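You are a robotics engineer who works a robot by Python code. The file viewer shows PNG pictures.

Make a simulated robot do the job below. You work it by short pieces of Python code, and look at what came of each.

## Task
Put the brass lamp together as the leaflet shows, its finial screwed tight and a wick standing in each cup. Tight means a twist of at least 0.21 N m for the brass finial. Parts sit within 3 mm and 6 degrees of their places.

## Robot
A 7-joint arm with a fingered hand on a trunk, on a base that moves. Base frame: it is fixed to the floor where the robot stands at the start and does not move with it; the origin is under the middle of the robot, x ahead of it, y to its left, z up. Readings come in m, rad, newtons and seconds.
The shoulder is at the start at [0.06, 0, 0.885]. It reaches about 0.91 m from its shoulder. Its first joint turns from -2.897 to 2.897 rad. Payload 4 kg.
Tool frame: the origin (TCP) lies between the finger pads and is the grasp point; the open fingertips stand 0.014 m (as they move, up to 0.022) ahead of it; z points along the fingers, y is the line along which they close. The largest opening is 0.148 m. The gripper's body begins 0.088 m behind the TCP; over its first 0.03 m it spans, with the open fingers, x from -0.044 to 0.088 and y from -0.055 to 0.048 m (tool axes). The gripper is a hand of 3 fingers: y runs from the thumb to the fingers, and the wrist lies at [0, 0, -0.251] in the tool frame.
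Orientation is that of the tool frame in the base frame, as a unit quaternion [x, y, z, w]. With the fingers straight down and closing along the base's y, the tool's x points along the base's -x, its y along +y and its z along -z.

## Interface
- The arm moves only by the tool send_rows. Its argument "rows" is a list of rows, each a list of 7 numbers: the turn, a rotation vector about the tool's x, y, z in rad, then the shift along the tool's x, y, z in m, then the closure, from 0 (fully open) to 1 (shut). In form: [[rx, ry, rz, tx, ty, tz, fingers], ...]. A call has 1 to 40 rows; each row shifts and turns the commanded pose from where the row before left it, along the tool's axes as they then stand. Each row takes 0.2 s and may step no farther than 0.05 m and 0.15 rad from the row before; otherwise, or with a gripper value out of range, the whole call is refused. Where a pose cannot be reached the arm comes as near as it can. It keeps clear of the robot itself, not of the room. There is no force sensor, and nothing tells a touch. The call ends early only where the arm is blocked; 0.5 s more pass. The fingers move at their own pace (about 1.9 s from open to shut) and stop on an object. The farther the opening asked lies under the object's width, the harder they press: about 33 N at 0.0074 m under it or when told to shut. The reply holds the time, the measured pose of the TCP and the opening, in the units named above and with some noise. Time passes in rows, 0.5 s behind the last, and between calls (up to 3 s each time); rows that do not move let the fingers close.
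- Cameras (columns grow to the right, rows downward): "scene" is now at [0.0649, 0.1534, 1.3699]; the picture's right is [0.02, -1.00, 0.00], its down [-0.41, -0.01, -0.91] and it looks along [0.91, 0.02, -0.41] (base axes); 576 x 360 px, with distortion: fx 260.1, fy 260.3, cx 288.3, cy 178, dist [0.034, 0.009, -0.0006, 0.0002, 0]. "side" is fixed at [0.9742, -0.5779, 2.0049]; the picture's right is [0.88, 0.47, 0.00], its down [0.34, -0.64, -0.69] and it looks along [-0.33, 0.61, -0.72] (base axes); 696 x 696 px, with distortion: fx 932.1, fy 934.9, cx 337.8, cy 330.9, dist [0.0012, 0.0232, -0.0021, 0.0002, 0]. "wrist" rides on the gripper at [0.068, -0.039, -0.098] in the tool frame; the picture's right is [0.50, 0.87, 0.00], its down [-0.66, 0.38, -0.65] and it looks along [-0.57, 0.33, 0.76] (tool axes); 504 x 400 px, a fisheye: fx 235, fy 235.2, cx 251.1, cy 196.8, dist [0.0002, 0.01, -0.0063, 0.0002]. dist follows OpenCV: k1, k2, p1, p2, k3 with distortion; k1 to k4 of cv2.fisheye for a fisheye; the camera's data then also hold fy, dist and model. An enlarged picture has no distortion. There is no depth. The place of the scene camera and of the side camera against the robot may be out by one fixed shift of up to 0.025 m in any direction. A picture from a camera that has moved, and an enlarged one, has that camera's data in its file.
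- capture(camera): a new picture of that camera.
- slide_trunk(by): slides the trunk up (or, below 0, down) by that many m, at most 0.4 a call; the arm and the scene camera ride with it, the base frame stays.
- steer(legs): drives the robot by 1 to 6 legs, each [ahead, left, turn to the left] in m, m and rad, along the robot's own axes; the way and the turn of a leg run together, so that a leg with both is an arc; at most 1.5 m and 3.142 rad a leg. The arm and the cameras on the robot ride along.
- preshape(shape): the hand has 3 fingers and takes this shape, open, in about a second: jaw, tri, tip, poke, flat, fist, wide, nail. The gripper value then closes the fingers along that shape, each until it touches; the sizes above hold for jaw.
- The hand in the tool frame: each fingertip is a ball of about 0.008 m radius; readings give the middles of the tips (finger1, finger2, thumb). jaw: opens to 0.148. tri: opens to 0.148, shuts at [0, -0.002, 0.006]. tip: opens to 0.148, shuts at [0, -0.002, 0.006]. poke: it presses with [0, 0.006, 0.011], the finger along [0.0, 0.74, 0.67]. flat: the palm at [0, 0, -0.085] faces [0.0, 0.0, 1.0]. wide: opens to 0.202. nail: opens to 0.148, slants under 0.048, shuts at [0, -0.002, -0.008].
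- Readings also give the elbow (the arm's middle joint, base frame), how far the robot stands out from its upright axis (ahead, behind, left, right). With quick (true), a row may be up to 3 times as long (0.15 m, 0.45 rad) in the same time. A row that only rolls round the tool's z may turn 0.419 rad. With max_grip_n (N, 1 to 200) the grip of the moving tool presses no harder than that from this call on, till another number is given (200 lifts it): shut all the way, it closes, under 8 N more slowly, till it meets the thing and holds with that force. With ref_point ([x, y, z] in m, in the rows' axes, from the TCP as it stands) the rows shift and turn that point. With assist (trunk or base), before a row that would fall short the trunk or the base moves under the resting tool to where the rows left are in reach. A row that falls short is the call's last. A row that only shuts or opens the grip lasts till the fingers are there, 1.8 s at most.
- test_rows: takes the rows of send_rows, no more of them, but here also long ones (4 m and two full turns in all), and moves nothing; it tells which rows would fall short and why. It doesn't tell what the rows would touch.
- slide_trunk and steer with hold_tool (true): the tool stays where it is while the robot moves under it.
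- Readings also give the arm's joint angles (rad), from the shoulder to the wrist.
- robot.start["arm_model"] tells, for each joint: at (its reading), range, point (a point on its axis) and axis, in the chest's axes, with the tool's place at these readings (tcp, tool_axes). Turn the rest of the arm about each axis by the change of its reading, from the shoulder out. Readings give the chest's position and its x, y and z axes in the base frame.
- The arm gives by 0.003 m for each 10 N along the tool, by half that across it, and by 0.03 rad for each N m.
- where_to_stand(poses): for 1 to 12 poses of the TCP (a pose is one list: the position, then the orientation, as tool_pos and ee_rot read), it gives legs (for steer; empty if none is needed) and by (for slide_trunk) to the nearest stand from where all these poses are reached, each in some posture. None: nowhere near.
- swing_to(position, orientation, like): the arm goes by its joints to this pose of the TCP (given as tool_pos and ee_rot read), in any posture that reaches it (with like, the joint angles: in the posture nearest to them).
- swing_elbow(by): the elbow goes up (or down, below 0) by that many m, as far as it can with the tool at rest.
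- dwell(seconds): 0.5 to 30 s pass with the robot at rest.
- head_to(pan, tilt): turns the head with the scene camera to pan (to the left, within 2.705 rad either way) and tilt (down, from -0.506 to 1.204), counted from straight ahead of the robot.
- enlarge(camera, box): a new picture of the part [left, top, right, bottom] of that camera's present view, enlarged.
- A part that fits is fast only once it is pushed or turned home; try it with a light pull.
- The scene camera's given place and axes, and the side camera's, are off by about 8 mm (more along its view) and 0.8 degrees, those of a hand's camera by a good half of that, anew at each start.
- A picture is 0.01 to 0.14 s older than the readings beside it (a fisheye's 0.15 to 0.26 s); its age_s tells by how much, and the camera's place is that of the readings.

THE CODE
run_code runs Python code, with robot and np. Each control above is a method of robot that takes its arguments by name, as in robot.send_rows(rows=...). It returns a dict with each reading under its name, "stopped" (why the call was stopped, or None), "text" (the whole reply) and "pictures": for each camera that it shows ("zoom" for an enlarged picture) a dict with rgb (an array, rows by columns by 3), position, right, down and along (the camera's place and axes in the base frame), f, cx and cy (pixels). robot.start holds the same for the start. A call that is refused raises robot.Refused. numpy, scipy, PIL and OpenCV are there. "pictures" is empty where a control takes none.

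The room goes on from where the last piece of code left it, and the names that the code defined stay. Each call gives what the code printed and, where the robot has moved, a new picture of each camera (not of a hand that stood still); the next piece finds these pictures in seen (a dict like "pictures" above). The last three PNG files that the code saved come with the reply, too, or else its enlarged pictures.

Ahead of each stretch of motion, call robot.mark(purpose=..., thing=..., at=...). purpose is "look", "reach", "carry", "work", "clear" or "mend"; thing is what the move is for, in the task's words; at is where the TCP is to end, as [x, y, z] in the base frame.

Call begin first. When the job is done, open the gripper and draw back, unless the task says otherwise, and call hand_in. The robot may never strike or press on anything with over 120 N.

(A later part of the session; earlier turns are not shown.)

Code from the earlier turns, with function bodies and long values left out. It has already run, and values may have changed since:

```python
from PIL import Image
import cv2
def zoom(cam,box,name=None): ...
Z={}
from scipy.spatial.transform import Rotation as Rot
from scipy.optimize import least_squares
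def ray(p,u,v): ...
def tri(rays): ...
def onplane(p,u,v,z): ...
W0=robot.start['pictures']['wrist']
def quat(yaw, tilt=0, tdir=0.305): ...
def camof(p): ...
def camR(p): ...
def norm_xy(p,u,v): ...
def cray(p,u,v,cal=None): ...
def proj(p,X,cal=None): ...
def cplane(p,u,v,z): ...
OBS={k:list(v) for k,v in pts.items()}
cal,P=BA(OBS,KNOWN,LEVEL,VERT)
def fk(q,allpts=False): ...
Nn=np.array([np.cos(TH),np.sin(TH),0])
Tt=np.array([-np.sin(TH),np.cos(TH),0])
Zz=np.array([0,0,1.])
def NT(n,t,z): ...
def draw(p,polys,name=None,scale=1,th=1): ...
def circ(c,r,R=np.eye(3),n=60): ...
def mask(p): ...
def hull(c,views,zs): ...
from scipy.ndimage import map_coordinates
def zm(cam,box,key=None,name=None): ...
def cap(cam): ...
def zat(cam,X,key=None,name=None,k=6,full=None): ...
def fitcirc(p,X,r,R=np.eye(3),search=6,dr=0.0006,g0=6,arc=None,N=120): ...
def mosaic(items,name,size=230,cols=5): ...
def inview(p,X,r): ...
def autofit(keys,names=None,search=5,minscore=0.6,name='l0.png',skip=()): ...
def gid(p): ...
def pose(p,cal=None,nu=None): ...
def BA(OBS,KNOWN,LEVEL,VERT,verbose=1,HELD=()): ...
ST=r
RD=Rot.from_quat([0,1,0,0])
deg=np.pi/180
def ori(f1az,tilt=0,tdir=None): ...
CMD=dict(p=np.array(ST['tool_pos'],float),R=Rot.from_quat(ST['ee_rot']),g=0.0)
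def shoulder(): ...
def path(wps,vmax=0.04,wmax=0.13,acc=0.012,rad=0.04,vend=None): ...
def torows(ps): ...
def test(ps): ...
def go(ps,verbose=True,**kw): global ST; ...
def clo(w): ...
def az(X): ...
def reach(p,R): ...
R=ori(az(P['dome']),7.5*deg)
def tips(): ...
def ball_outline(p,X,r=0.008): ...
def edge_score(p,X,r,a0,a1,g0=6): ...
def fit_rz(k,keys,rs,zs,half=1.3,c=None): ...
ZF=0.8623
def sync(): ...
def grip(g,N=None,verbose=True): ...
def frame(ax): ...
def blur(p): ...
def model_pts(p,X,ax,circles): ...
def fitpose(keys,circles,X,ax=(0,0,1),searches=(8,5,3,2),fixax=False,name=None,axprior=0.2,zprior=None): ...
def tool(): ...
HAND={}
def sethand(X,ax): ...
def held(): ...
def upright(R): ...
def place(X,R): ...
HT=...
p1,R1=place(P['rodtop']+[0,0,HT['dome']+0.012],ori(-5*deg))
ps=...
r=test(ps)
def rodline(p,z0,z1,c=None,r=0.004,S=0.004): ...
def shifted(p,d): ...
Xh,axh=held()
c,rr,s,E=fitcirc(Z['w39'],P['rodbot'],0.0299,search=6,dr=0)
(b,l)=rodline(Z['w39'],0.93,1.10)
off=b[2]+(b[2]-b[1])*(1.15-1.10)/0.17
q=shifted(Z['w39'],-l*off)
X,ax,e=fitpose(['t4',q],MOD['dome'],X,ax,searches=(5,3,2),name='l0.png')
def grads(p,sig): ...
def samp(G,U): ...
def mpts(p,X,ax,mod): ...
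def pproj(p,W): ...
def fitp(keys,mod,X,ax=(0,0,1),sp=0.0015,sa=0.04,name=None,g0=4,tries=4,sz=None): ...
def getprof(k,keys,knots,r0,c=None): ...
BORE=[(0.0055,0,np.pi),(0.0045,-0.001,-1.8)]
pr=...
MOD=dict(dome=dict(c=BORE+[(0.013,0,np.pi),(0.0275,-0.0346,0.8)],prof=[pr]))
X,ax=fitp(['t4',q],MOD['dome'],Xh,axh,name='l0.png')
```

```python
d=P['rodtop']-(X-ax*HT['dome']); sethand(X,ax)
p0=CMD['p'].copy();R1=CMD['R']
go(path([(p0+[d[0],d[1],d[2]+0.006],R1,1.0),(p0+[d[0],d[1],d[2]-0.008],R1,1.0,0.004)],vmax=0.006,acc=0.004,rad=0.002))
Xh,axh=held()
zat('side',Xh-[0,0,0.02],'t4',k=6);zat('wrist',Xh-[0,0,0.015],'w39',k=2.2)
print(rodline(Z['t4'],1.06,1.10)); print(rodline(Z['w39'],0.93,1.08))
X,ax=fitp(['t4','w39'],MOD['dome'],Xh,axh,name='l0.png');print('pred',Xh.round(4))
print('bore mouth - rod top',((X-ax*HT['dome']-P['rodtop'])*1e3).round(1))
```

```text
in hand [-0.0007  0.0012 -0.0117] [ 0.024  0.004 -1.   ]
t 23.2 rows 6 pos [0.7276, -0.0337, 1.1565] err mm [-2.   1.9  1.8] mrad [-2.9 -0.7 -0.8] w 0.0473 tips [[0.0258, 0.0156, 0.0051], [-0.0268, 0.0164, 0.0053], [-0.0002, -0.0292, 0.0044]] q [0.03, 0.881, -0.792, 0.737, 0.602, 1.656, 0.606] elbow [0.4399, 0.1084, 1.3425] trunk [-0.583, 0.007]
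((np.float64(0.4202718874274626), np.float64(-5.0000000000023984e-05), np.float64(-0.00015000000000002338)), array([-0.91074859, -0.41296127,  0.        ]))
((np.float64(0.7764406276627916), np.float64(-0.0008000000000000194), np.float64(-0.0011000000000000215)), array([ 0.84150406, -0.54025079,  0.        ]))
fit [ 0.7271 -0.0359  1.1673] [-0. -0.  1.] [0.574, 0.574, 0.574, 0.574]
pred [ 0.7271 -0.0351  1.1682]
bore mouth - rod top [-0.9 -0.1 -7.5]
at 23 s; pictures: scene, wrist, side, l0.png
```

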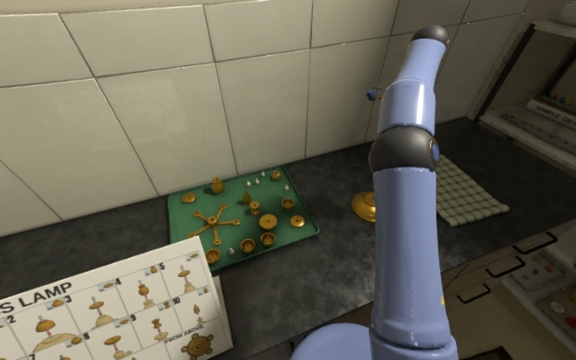

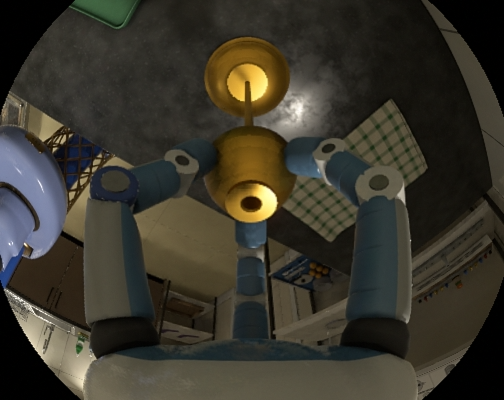

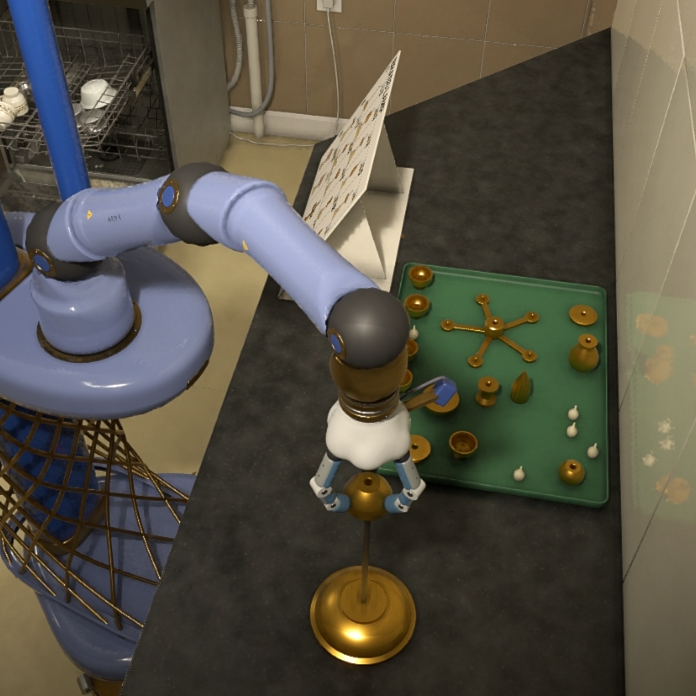

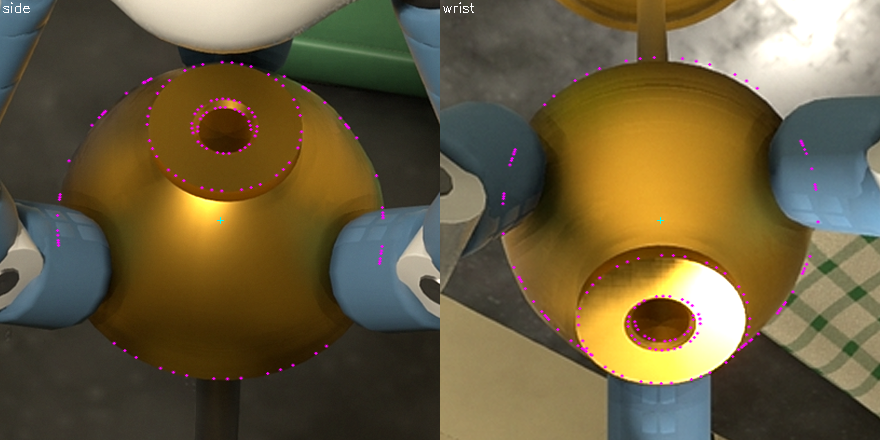

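```python
tp,tR=tool(); dz=(P['rodtop'][2]-0.078)-tp[2]+0.001
p0=CMD['p'].copy()
go(path([(p0+[0.0003,0,dz],R1,1.0)],vmax=0.015,acc=0.005))
zat('side',np.array(ST['tool_pos']),'t5','l0.png',k=4);zat('wrist',np.array(ST['tool_pos'])+[0,0,0.02],'w40','l1.png',k=1.8);
```

```text
t 25.3 rows 9 pos [0.7288, -0.0348, 1.0623] err mm [-1.1  0.8  0.7] mrad [-0.9 -0.2 -0.7] w 0.0473 tips [[0.0258, 0.0156, 0.0051], [-0.0268, 0.0164, 0.0053], [-0.0002, -0.0292, 0.0044]] q [-0.063, 0.92, -0.813, 1.021, 0.642, 1.401, 0.517] elbow [0.4451, 0.1343, 1.3312] trunk [-0.583, 0.007]
at 25 s; pictures: scene, wrist, side, l0.png, l1.png
```

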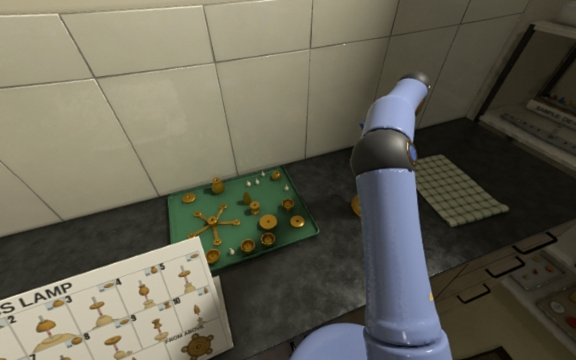

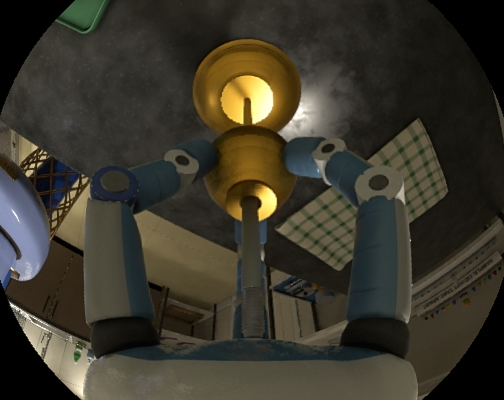

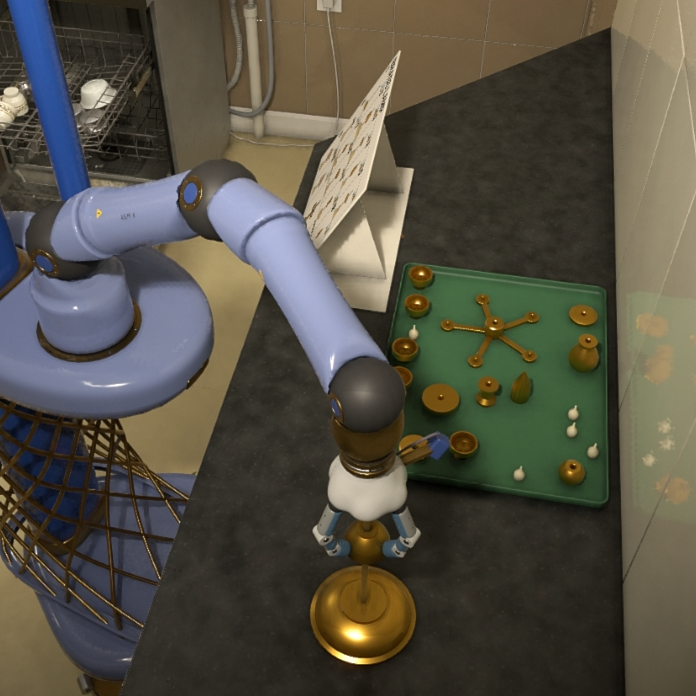

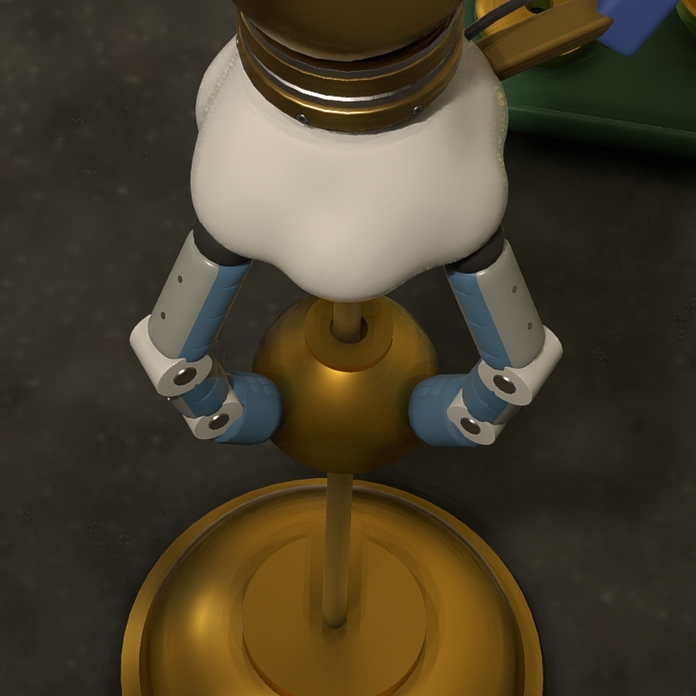

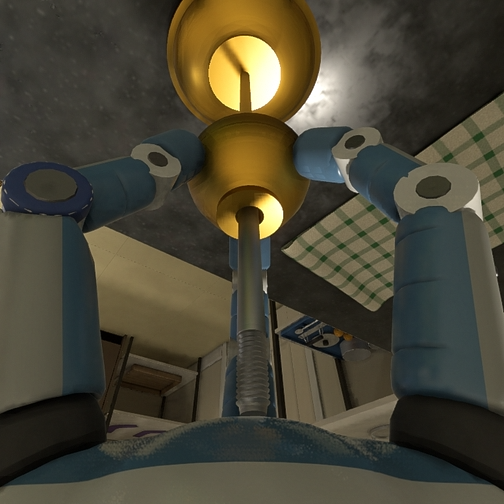

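```python
robot.mark(purpose="clear", thing="dome part of the lamp (step 2)", at=[0.728,-0.035,1.10])
grip(clo(0.064))
Rn=ori(-13*deg); G=np.r_[P['discN'][:2],ZF+0.0135]
robot.mark(purpose="reach", thing="first disc (step 3)", at=list(map(float,G)))
p0=CMD['p'].copy()
ps=path([(p0+[-0.006,0.014,0.035],R1,clo(0.064)),(np.array([0.685,0.13,1.08]),Rn,clo(0.062)),(G+[0,0,0.09],Rn,clo(0.060)),(G+[0,0,0.03],Rn,clo(0.060))],acc=0.009)
go(ps)
zat('side',P['rodbot']+[0,0,0.02],'t6','l0.png',k=5);zat('wrist',P['discN'],'w41','l1.png',k=2.5);zat('side',P['discN']+[0,0,0.02],'t7','l2.png',k=6)
def pin(p,u,v,tp,tR,faz,side):
    e=np.array([np.cos(faz),np.sin(faz),0]);l=np.array([-e[1],e[0],0]);o,d=cray(p,u,v);o=tR.inv().apply(o-tp);d=tR.inv().apply(d)
    sg=np.sign(o@l);x=o+d*((sg*0.0105-o@l)/(d@l));return round(x@e,4),round(x[2],4)
Rg=ori(az(P['dome']),7.5*deg)
print([pin(Z['t1'],*a,np.array([0.8227,0.3309,0.9351]),Rg,30*deg,1) for a in [(529,263),(508,321)]])
print([pin(Z['t3'],*a,np.array([0.8243,0.3269,0.9403]),Rg,30*deg,1) for a in [(547,299),(505,368)]])
print([pin(Z['hand'],*a,np.array([0.4588,-0.0029,1.3957]),RD,150*deg,1) for a in [(524,414),(562,479)]])
```

```text
t 26.5 rows 1 pos [0.7296, -0.0345, 1.0641] err mm [-0.3  1.1  2.5] mrad [-2.9 -0.7 -0.8] w 0.0634 tips [[0.0342, 0.0198, 0.0057], [-0.0343, 0.0201, 0.0059], [0.0001, -0.0405, 0.0061]] q [-0.061, 0.922, -0.813, 1.018, 0.642, 1.401, 0.518] elbow [0.4451, 0.1343, 1.3312] trunk [-0.583, 0.007]
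t 29.9 rows 15 pos [0.6759, 0.2403, 0.9071] err mm [-1.7  1.4  1.3] mrad [-2.3  1.7  0.4] w 0.0608 tips [[0.0329, 0.0188, 0.0045], [-0.0329, 0.0192, 0.0054], [-0.0008, -0.038, 0.0062]] q [-0.689, 0.958, -0.775, 1.548, 0.77, 0.963, 0.942] elbow [0.3999, 0.3097, 1.3243] trunk [-0.583, 0.007]
[(np.float64(0.0631), np.float64(-0.0461)), (np.float64(0.0575), np.float64(-0.0133))]
[(np.float64(0.0553), np.float64(-0.0409)), (np.float64(0.0451), np.float64(-0.009))]
[(np.float64(0.0688), np.float64(-0.0474)), (np.float64(0.0801), np.float64(-0.0163))]
at 30 s; pictures: scene, wrist, side, l0.png, l1.png, l2.png
```

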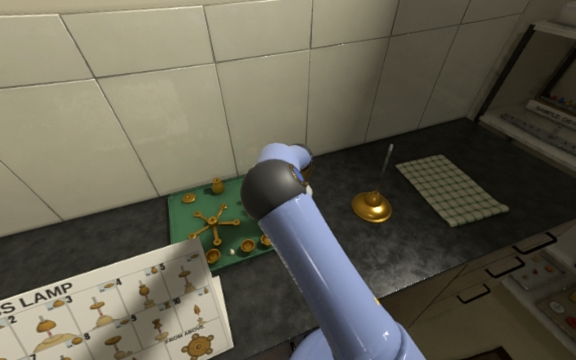

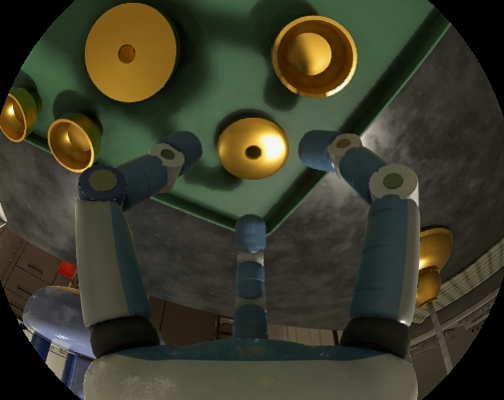

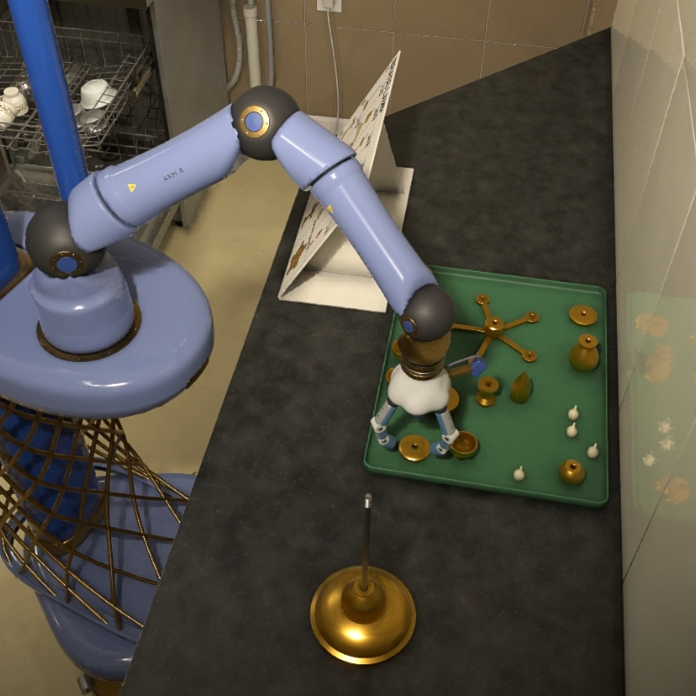

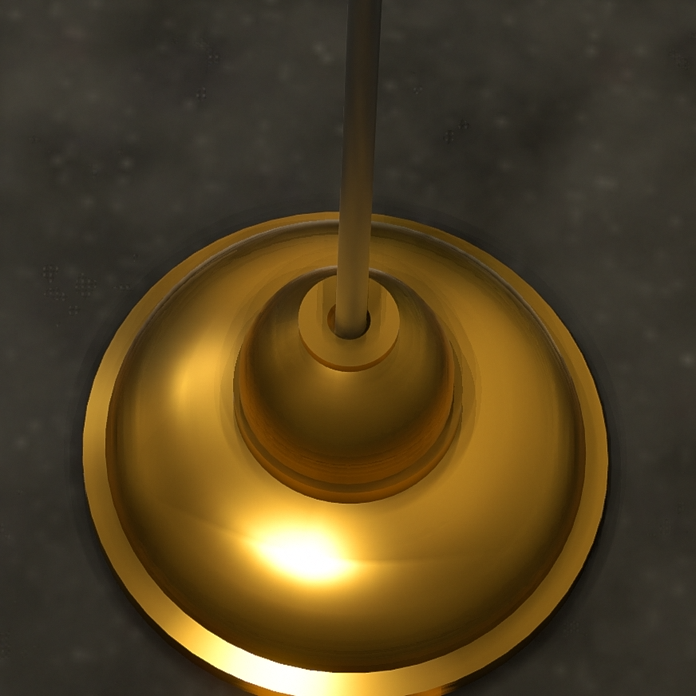

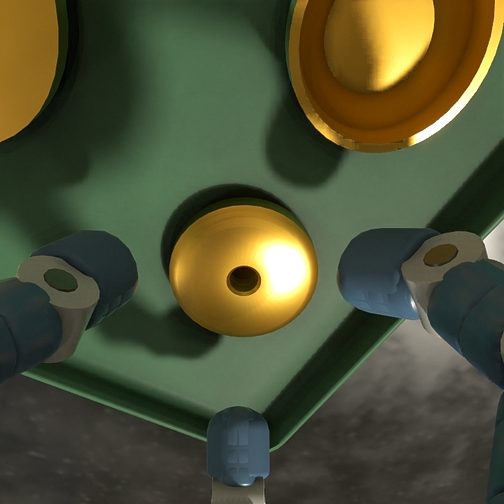

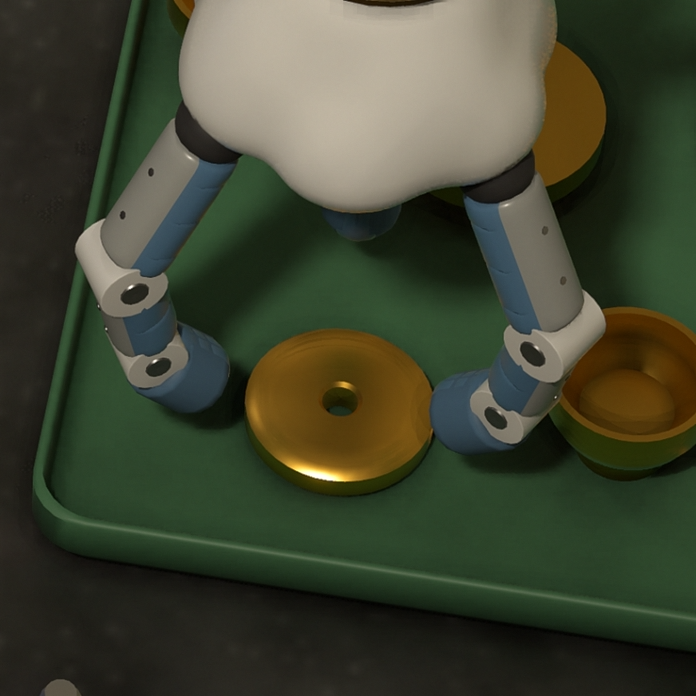

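```python
def resync(e,er=(0,0,0)):
    CMD['p']=CMD['p']+np.array(e); CMD['R']=Rot.from_rotvec(er)*CMD['R']
resync([-0.0014,0.0013,0.0013],[-0.002,0,-0.0004])
f=cap('wrist');zat('wrist',P['dish'],'w42',k=2.6,full=f);zat('wrist',P['cupE'],'w43',k=2.6,full=f);zat('wrist',P['cupD'],'w44',k=3,full=f)
new=autofit(['w42','w43','w44'],names=['dish','cupE','cupD','cupC'],search=12,name='l1.png')
MOD['disc']=dict(c=BORE+[(0.0239,-0.0024,np.pi),(0.024,-0.0078,1.3)])
X,ax=fitp(['t7','w41'],MOD['disc'],P['discN'],name='l0.png',sa=1e-4); print(P['discN'])
print('base',fitcirc(Z['t6'],P['rodbot']+[0,0,HT['dome']],0.013,search=8,dr=0)[0]-proj(Z['t6'],P['rodbot']+[0,0,HT['dome']]))
zat('side',P['rodtop'],'t8');print('rodtop',fitcirc(Z['t8'],P['rodtop'],0.003,search=8,dr=0)[0]-proj(Z['t8'],P['rodtop']))
```

```text
fit [0.6768 0.2394 0.8716] [ 0.005 -0.009  1.   ] [0.734, 0.733, 0.733, 0.733]
[0.67761597 0.23887908 0.87250324]
base [-1.8 -0.8]
rodtop [ 0.1 -0.2]
at 30 s; pictures: l1.png, l0.png
```

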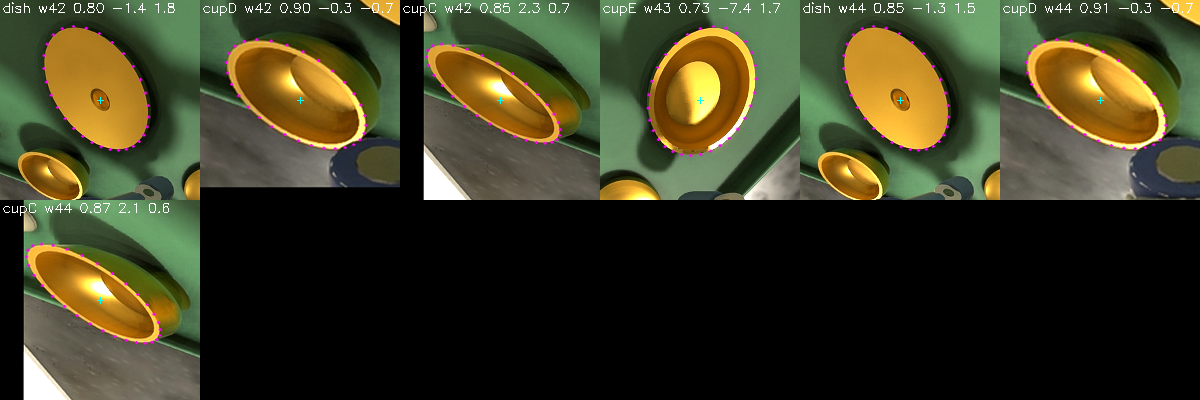

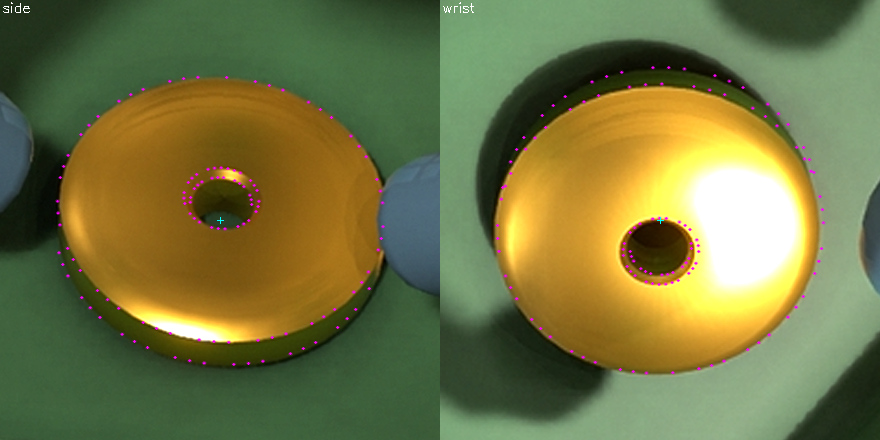

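```python
for k,key,c in new:
    if key!='w44' and k!='cupE': OBS[k].append((key,*c))
def wait(n): return [(CMD['p'].copy(),CMD['R'],CMD['g'])]*n
def shut(N,n=3,g=1.0):
    return go([(CMD['p'].copy(),CMD['R'],g)]*n,max_grip_n=N)
G=np.array([0.6772,0.2391,ZF+0.0135])
go(path([(G,Rn,clo(0.058))],vmax=0.012,acc=0.006))
shut(14)
zat('side',P['discN'],'t7','l0.png',k=6);zat('wrist',P['discN'],'w41','l1.png',k=2.5);
```

```text
t 31.2 rows 4 pos [0.6766, 0.2384, 0.8794] err mm [-0.6 -0.7  3.6] mrad [-2.3  1.7  0.4] w 0.0561 tips [[0.029, 0.0171, 0.0052], [-0.0298, 0.0172, 0.0049], [0.0003, -0.0355, 0.0049]] q [-0.658, 1.011, -0.735, 1.532, 0.796, 0.918, 0.927] elbow [0.4137, 0.3075, 1.3071] trunk [-0.583, 0.007]
t 32.3 rows 3 pos [0.6767, 0.2384, 0.8799] err mm [-0.5 -0.7  4.1] mrad [-2.3  1.7  0.4] w 0.043 tips [[0.025, 0.014, 0.0047], [-0.0251, 0.0134, 0.0051], [0.0008, -0.0278, 0.0065]] q [-0.66, 1.009, -0.737, 1.534, 0.796, 0.916, 0.927] elbow [0.4136, 0.3052, 1.3041] trunk [-0.583, 0.007]
at 32 s; pictures: scene, wrist, side, l0.png, l1.png
```

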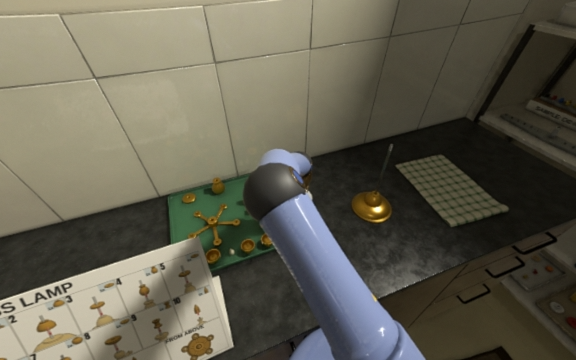

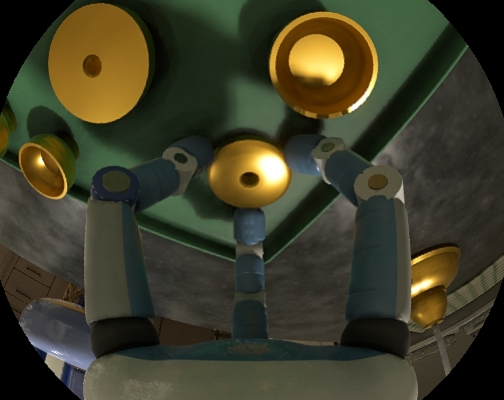

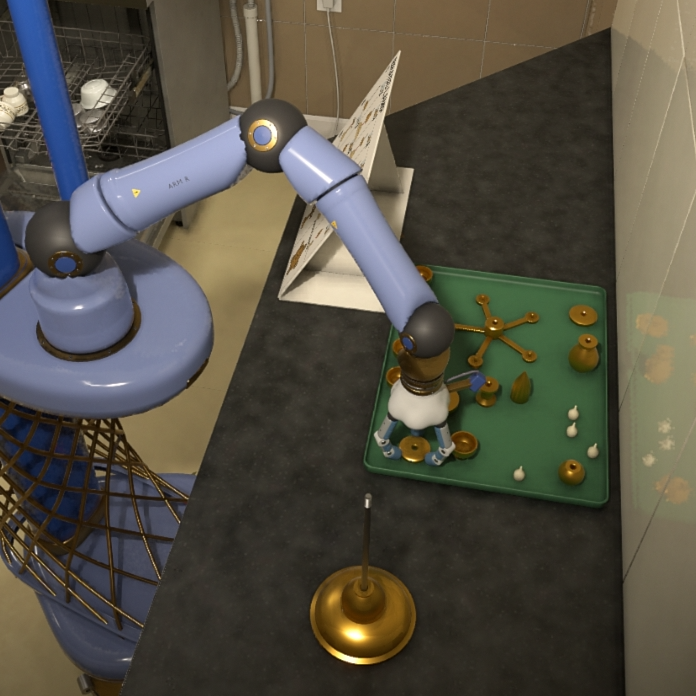

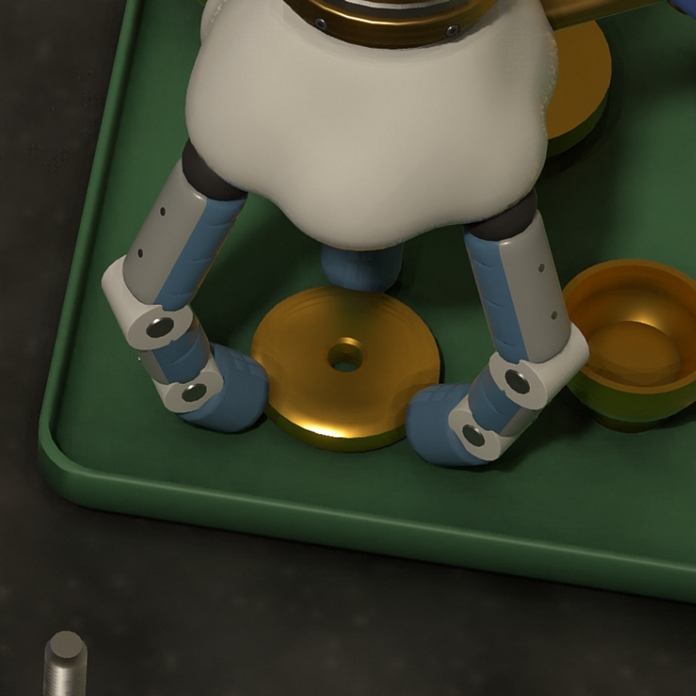

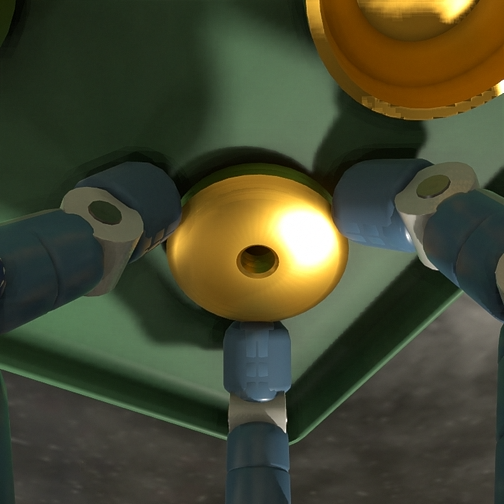

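```python
robot.mark(purpose="carry", thing="first disc (step 3)", at=[0.728,-0.036,1.07])
go(path([(CMD['p']+[0,0,0.034],Rn,1.0)],vmax=0.008,acc=0.004))
zat('side',np.array(ST['tool_pos']),'t7','l0.png',k=6);zat('wrist',np.array(ST['tool_pos']),'w41','l1.png',k=2.5);
```

```text
t 34.0 rows 6 pos [0.6765, 0.2377, 0.9094] err mm [-0.7 -1.4 -0.4] mrad [-2.3  1.7  0.4] w 0.0072 tips [[0.0101, 0.0059, 0.006], [-0.0101, 0.0058, 0.0053], [-0.0005, -0.011, 0.0059]] q [-0.677, 0.951, -0.766, 1.539, 0.754, 0.965, 0.949] elbow [0.4035, 0.3029, 1.3225] trunk [-0.583, 0.007]
at 34 s; pictures: scene, wrist, side, l0.png, l1.png
```

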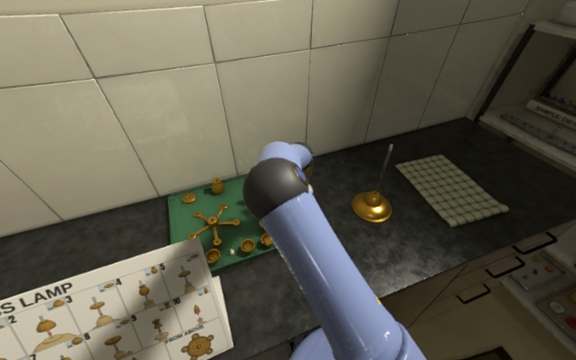

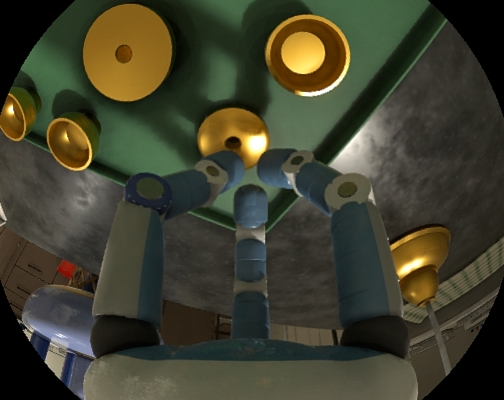

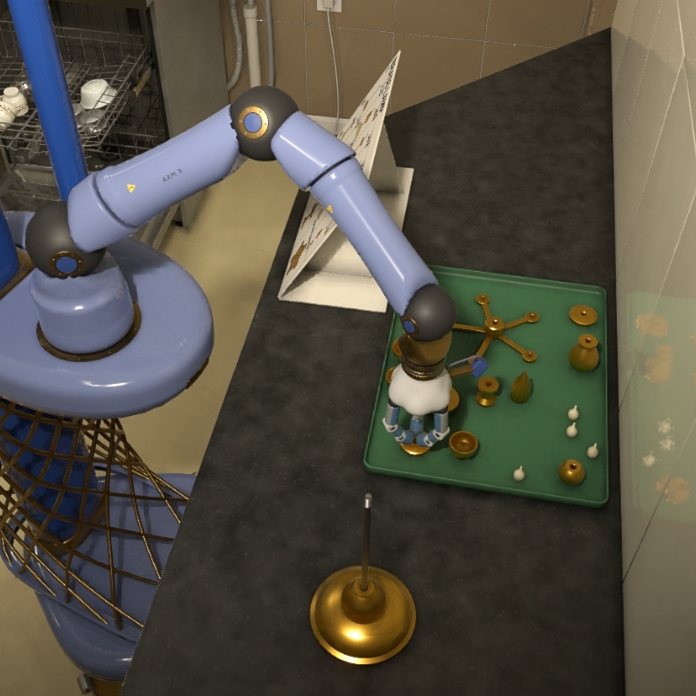

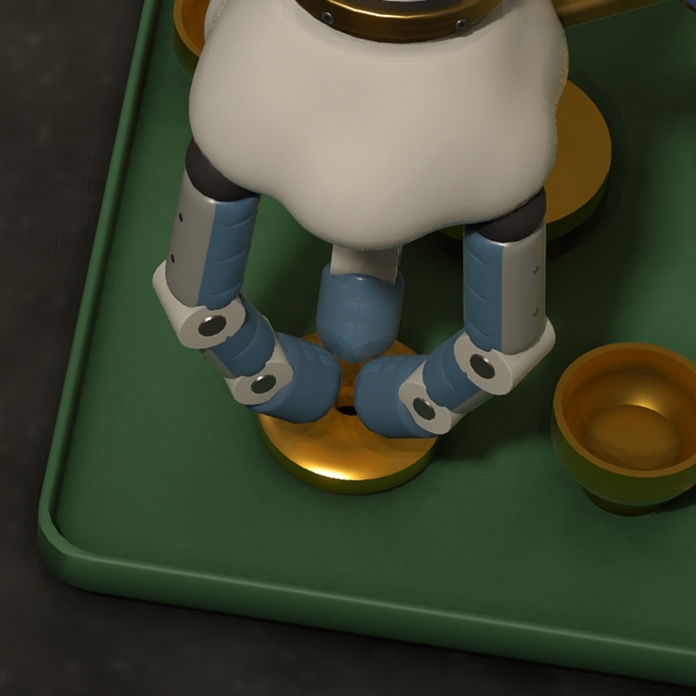

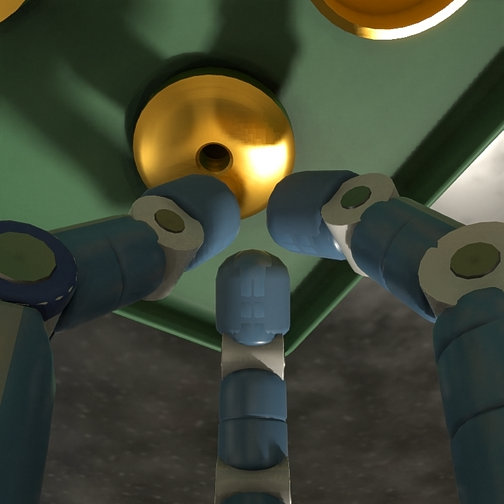

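```python
tp,tR=tool()
f=cap('wrist')
zat('wrist',tp+tR.apply([0,0,0.004]),'w45','l0.png',k=5,full=f)
p=zat('side',tp,'t9',k=6)
Image.fromarray(p['rgb'][250:500,220:470]).resize((1000,1000),Image.BICUBIC).save('l1.png')
Image.fromarray(np.clip(Z['w38']['rgb'][130:400,100:420]*1.6,0,255).astype(np.uint8)).resize((960,810),Image.BICUBIC).save('l2.png')
```

```text
at 34 s; pictures: l0.png, l1.png, l2.png
```

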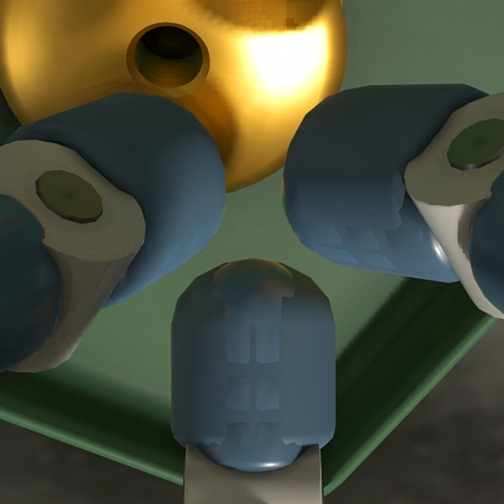

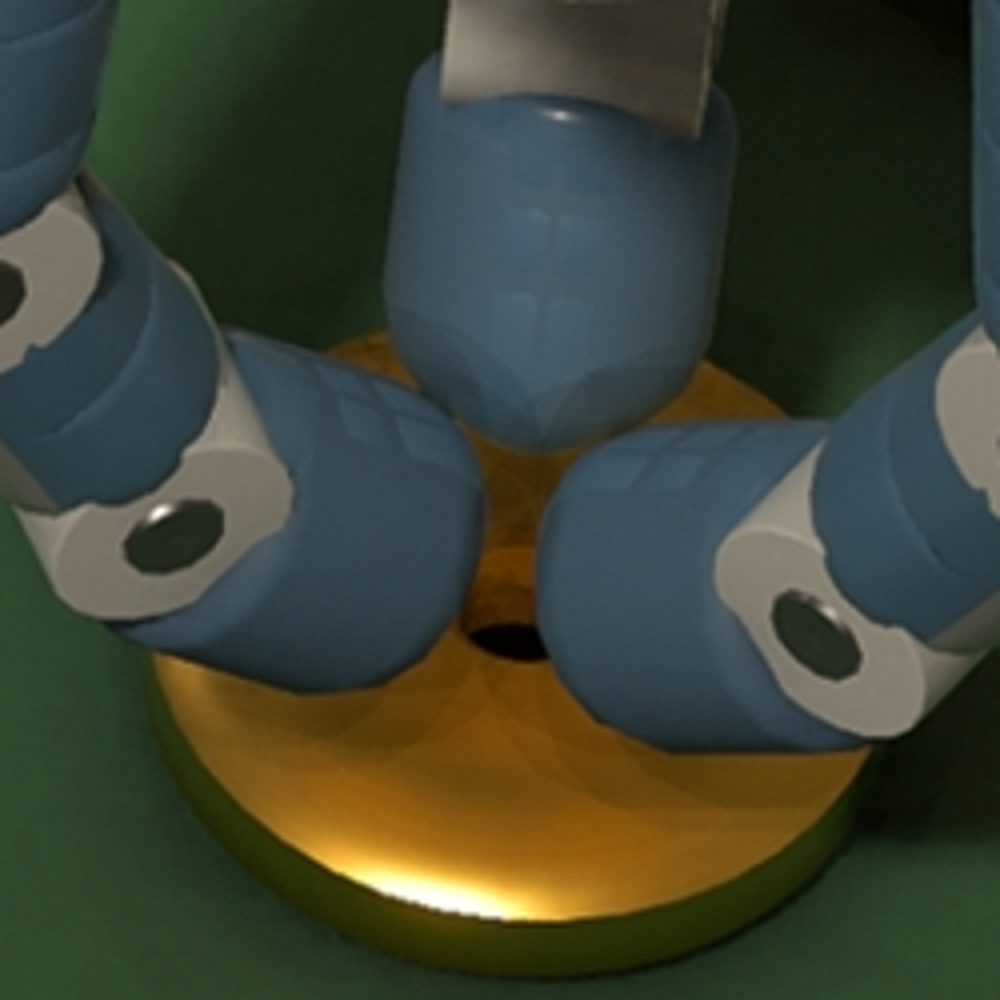

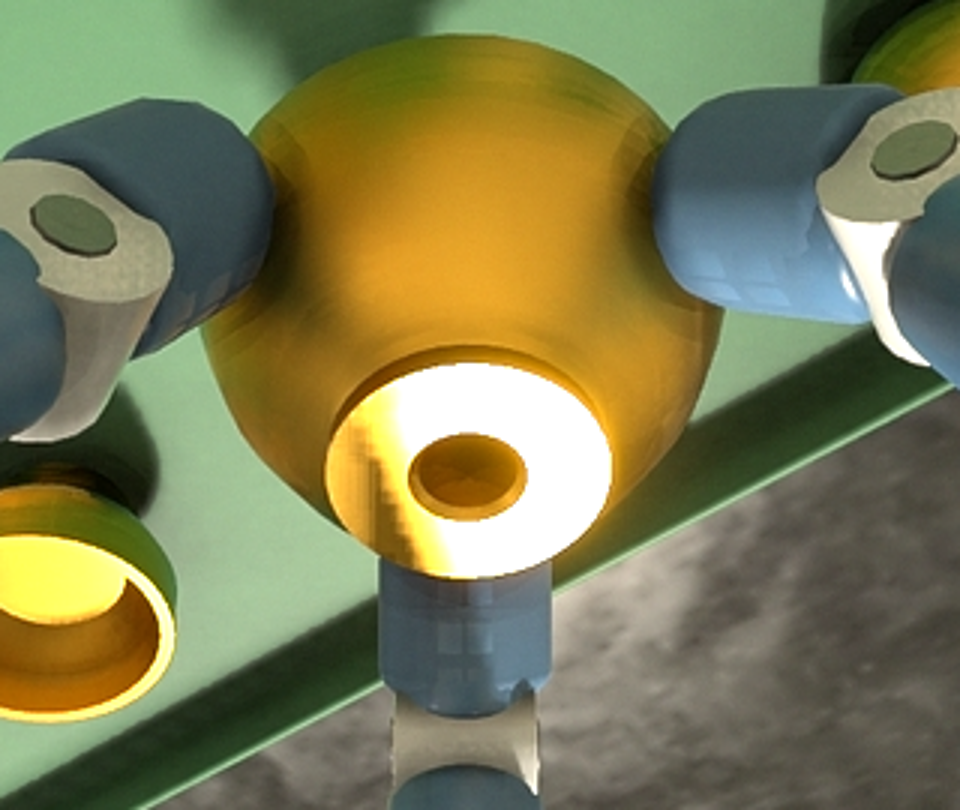

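```python
X,ax=fitp(['t7','w41'],MOD['disc'],cplane(Z['w41'],214,157,P['discN'][2]),sa=1e-3,sz=0.0005); DN=X.copy()
robot.mark(purpose="mend", thing="first disc (step 3)", at=[float(X[0]),float(X[1]),0.87])
go(path([(np.r_[DN[:2],0.925],Rn,clo(0.058))],vmax=0.012,acc=0.008))
ST=robot.preshape(shape='nail'); print(ST['text']); CMD['g']=0.0
grip(clo(0.058),200)
tp,tR=tool()
zat('side',tp,'t9','l0.png',k=6);zat('wrist',tp,'w45','l1.png',k=2.5);
```

```text
fit [0.6729 0.2501 0.8718] [0.031 0.014 0.999] [0.594, 0.593, 0.593, 0.592]
t 35.2 rows 3 pos [0.6723, 0.2506, 0.9239] err mm [-0.6  0.5 -1.1] mrad [-2.3  1.7  0.4] w 0.0511 tips [[0.0294, 0.0157, 0.0058], [-0.0293, 0.0163, 0.0065], [0.0002, -0.0341, 0.0058]] q [-0.71, 0.923, -0.78, 1.546, 0.737, 0.984, 0.981] elbow [0.394, 0.3073, 1.3322] trunk [-0.583, 0.007]
time_s: 36.2
tool_pos: [0.6722, 0.2509, 0.9239]
ee_rot: [0.989, 0.148, -0.001, 0.001]
width: 0.1414
shape: nail
fingertips: [[0.0706, 0.0399, 0.006], [-0.0706, 0.0409, 0.0071], [0.0001, -0.0811, 0.0053]]
joint angles: [-0.71, 0.923, -0.78, 1.546, 0.737, 0.984, 0.981]
elbow: [0.394, 0.3073, 1.3322]
trunk travel left (down, up): [-0.583, 0.007]
robot x, y, heading: [0.1014, 0.1391, 0.001]
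stands out: [0.662, 0.354, 0.328, 0.309]
chest position: [0.1015, 0.1438, 1.1492]
chest axes: [[1.0, 0.0001, -0.0001], [-0.0001, 1.0, -0.0001], [0.0001, 0.0001, 1.0]]
head pan, tilt: [-0.079, 0.799]
t 38.6 rows 1 pos [0.6722, 0.251, 0.9239] err mm [-0.7  0.9 -1.1] mrad [-2.3  1.7  0.4] w 0.0568 tips [[0.0312, 0.0182, -0.0024], [-0.0298, 0.019, -0.0025], [-0.0001, -0.0369, -0.0016]] q [-0.71, 0.923, -0.78, 1.546, 0.737, 0.984, 0.981] elbow [0.394, 0.3073, 1.3322] trunk [-0.583, 0.007]
at 39 s; pictures: scene, wrist, side, l0.png, l1.png
```

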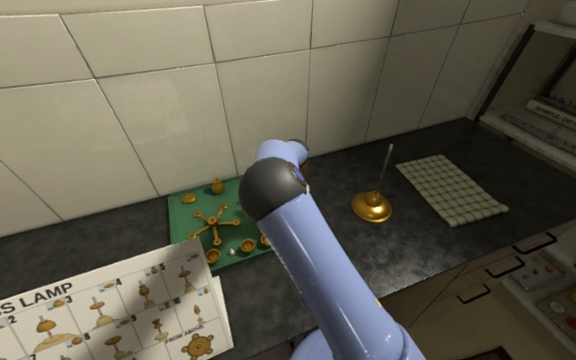

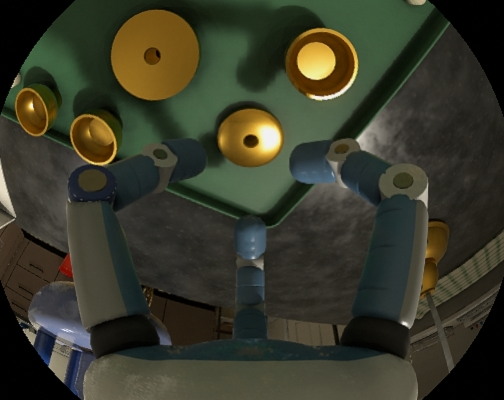

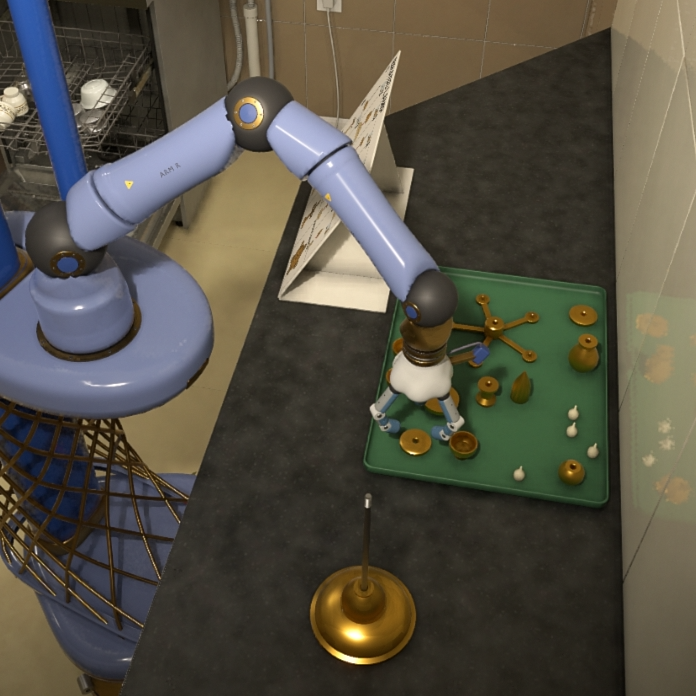

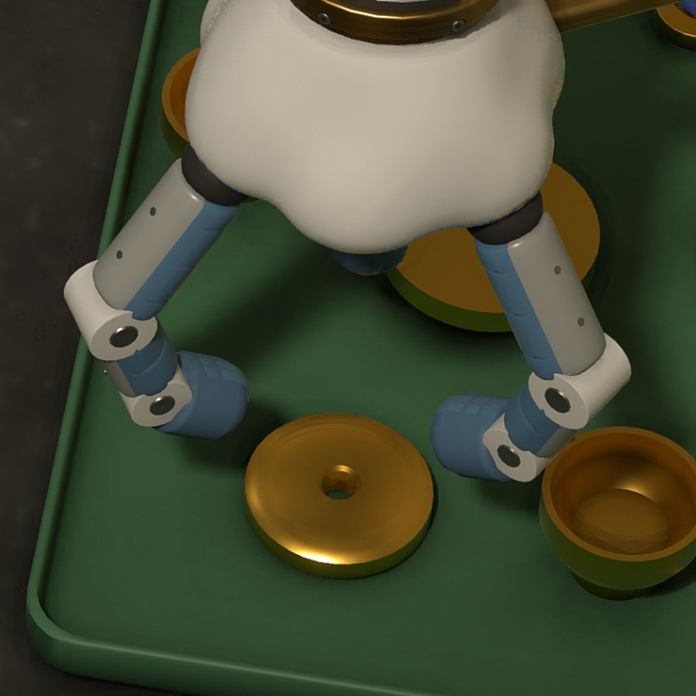

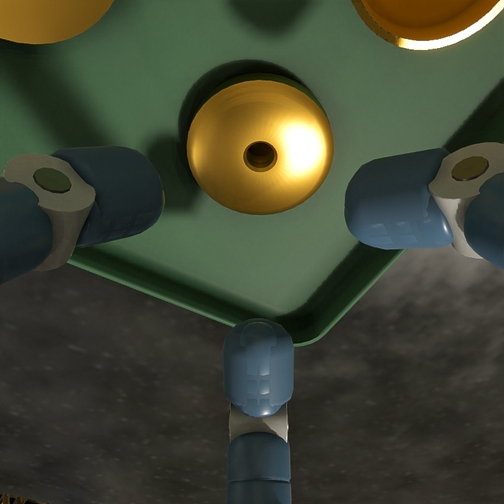

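```python
tp,tR=tool()
print([pin(Z['t9'],*a,tp,tR,30*deg,1) for a in [(557,399),(508,456)]],[pin(Z['t9'],*a,tp,tR,150*deg,1) for a in [(123,337),(162,406)]])
print([pin(Z['w45'],*a,tp,tR,30*deg,1) for a in [(472,168)]],[pin(Z['w45'],*a,tp,tR,-90*deg,1) for a in [(52,180)]])
X,ax=fitp(['t9','w45'],MOD['disc'],DN,sa=1e-3,sz=0.0005,name='l0.png'); DN=X.copy()
# tray rim: inner top edge points from the side view
for n,(u,v) in dict(r1=(300,622),r2=(640,667),f1=(38,520),f2=(110,100)).items():
    pass
p=Z['t9']
print([ (round(x@Nn,4),round(x@Tt,4)) for x in [cplane(p,*a,0.874) for a in [(100,637),(400,676),(42,560),(135,90)]]], DN@Nn,DN@Tt)
Image.fromarray(np.clip(p['rgb'][300:560,60:660]*1.5,0,255).astype(np.uint8)).resize((1200,520),Image.BICUBIC).save('l1.png')
```

```text
[(np.float64(0.0662), np.float64(-0.0462)), (np.float64(0.0553), np.float64(-0.0148))] [(np.float64(0.0653), np.float64(-0.0444)), (np.float64(0.054), np.float64(-0.013))]
[(np.float64(0.0508), np.float64(-0.0177))] [(np.float64(0.0468), np.float64(-0.0183))]
fit [0.6737 0.25   0.8721] [ 0.003 -0.002  1.   ] [0.768, 0.768, 0.768, 0.768]
[(np.float64(0.6656), np.float64(-0.0169)), (np.float64(0.7401), np.float64(-0.0144)), (np.float64(0.6475), np.float64(0.0035)), (np.float64(0.646), np.float64(0.1621))] 0.7172719384057412 0.043337574857177506
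at 39 s; pictures: l0.png, l1.png
```

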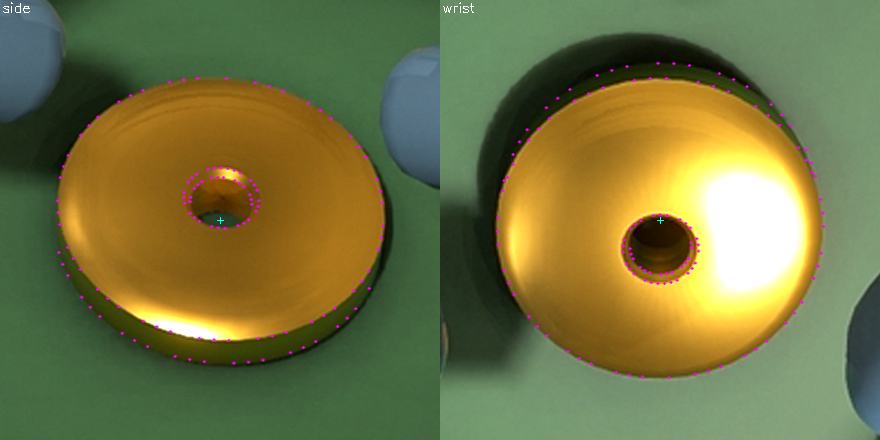

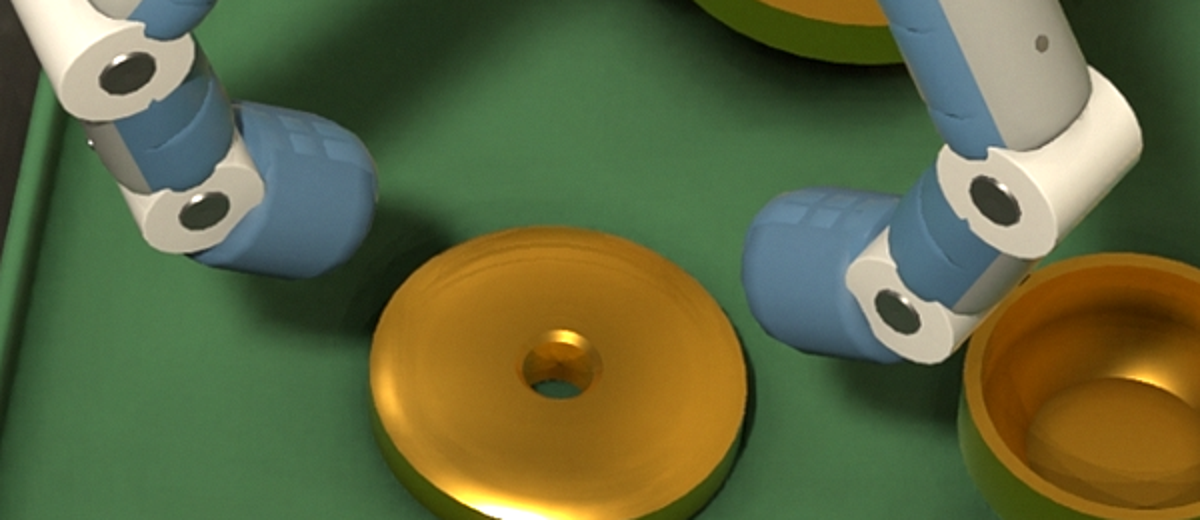

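```python
def pins(obs,tp,tR):
    def res(x):
        r=[]
        for p,uv,faz in obs:
            e=np.array([np.cos(faz),np.sin(faz),0]);l=np.array([-e[1],e[0],0]);o=tR.inv().apply(pose(p)[0]-tp)
            r+=list(proj(p,tp+tR.apply(e*x[0]+[0,0,x[1]]+l*x[2]*np.sign(o@l)))-uv)
        return r
    s=least_squares(res,[0.05,-0.02,0.01]);return (s.x*1e3).round(1),np.round(s.fun,1)
print('nail DIP',pins([(Z['t9'],(508,456),30*deg),(Z['t9'],(162,406),150*deg),(Z['w45'],(472,168),30*deg),(Z['w45'],(52,180),-90*deg)],tp,tR))
Wf=seen['wrist'];Wf['cam']='wrist'
print('nail PIP',pins([(Z['t9'],(557,399),30*deg),(Z['t9'],(123,337),150*deg),(Wf,(403,180),30*deg),(Wf,(92,179),-90*deg)],tp,tR))
print('jaw open DIP',pins([(Z['hand'],(562,479),150*deg),(W0,(396.5,127),30*deg),(W0,(102,127),-90*deg)],np.array([0.4588,-0.0029,1.3957]),RD)[0])
```

```text
nail DIP (array([50.5, -3. ,  1.1]), array([  2.9,  -4.1,  -2.3,  -7.4, -11.9,   0.8,  -7. , -10.6]))
nail PIP (array([ 64.6, -42.7,   8.2]), array([-1.1, -0.2, -0.9, -3.6, -0.3, -3.4,  0.2, -1.5]))
jaw open DIP [ 156.7 -596.3  716.8]
at 39 s; pictures: none, as the robot has not moved
```

```python
G=np.array([0.6740,0.2499,0.886])
ps=path([(G,Rn,clo(0.052))],vmax=0.014,acc=0.007); ps=[(a,b,clo(0.052)) for a,b,c in ps]
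go(ps)
tp,tR=tool()
zat('side',tp,'t9','l0.png',k=6);zat('wrist',tp,'w45','l1.png',k=2.5)
X,ax=fitp(['t9','w45'],MOD['disc'],DN,sa=1e-3,sz=0.0005); print(tR.inv().apply(X-tp))
```

```text
t 39.9 rows 5 pos [0.6737, 0.2492, 0.8857] err mm [-0.3 -0.7 -0.3] mrad [-2.3  1.7  0.4] w 0.0501 tips [[0.0285, 0.0173, -0.0055], [-0.0289, 0.0162, -0.006], [0.0, -0.0344, -0.0065]] q [-0.691, 0.993, -0.749, 1.539, 0.787, 0.932, 0.953] elbow [0.4073, 0.3132, 1.3107] trunk [-0.583, 0.007]
fit [0.6736 0.2505 0.8712] [-0.017 -0.015  1.   ] [0.72, 0.72, 0.718, 0.717]
[ 0.00030918 -0.00127183  0.01444953]
at 40 s; pictures: scene, wrist, side, l0.png, l1.png
```

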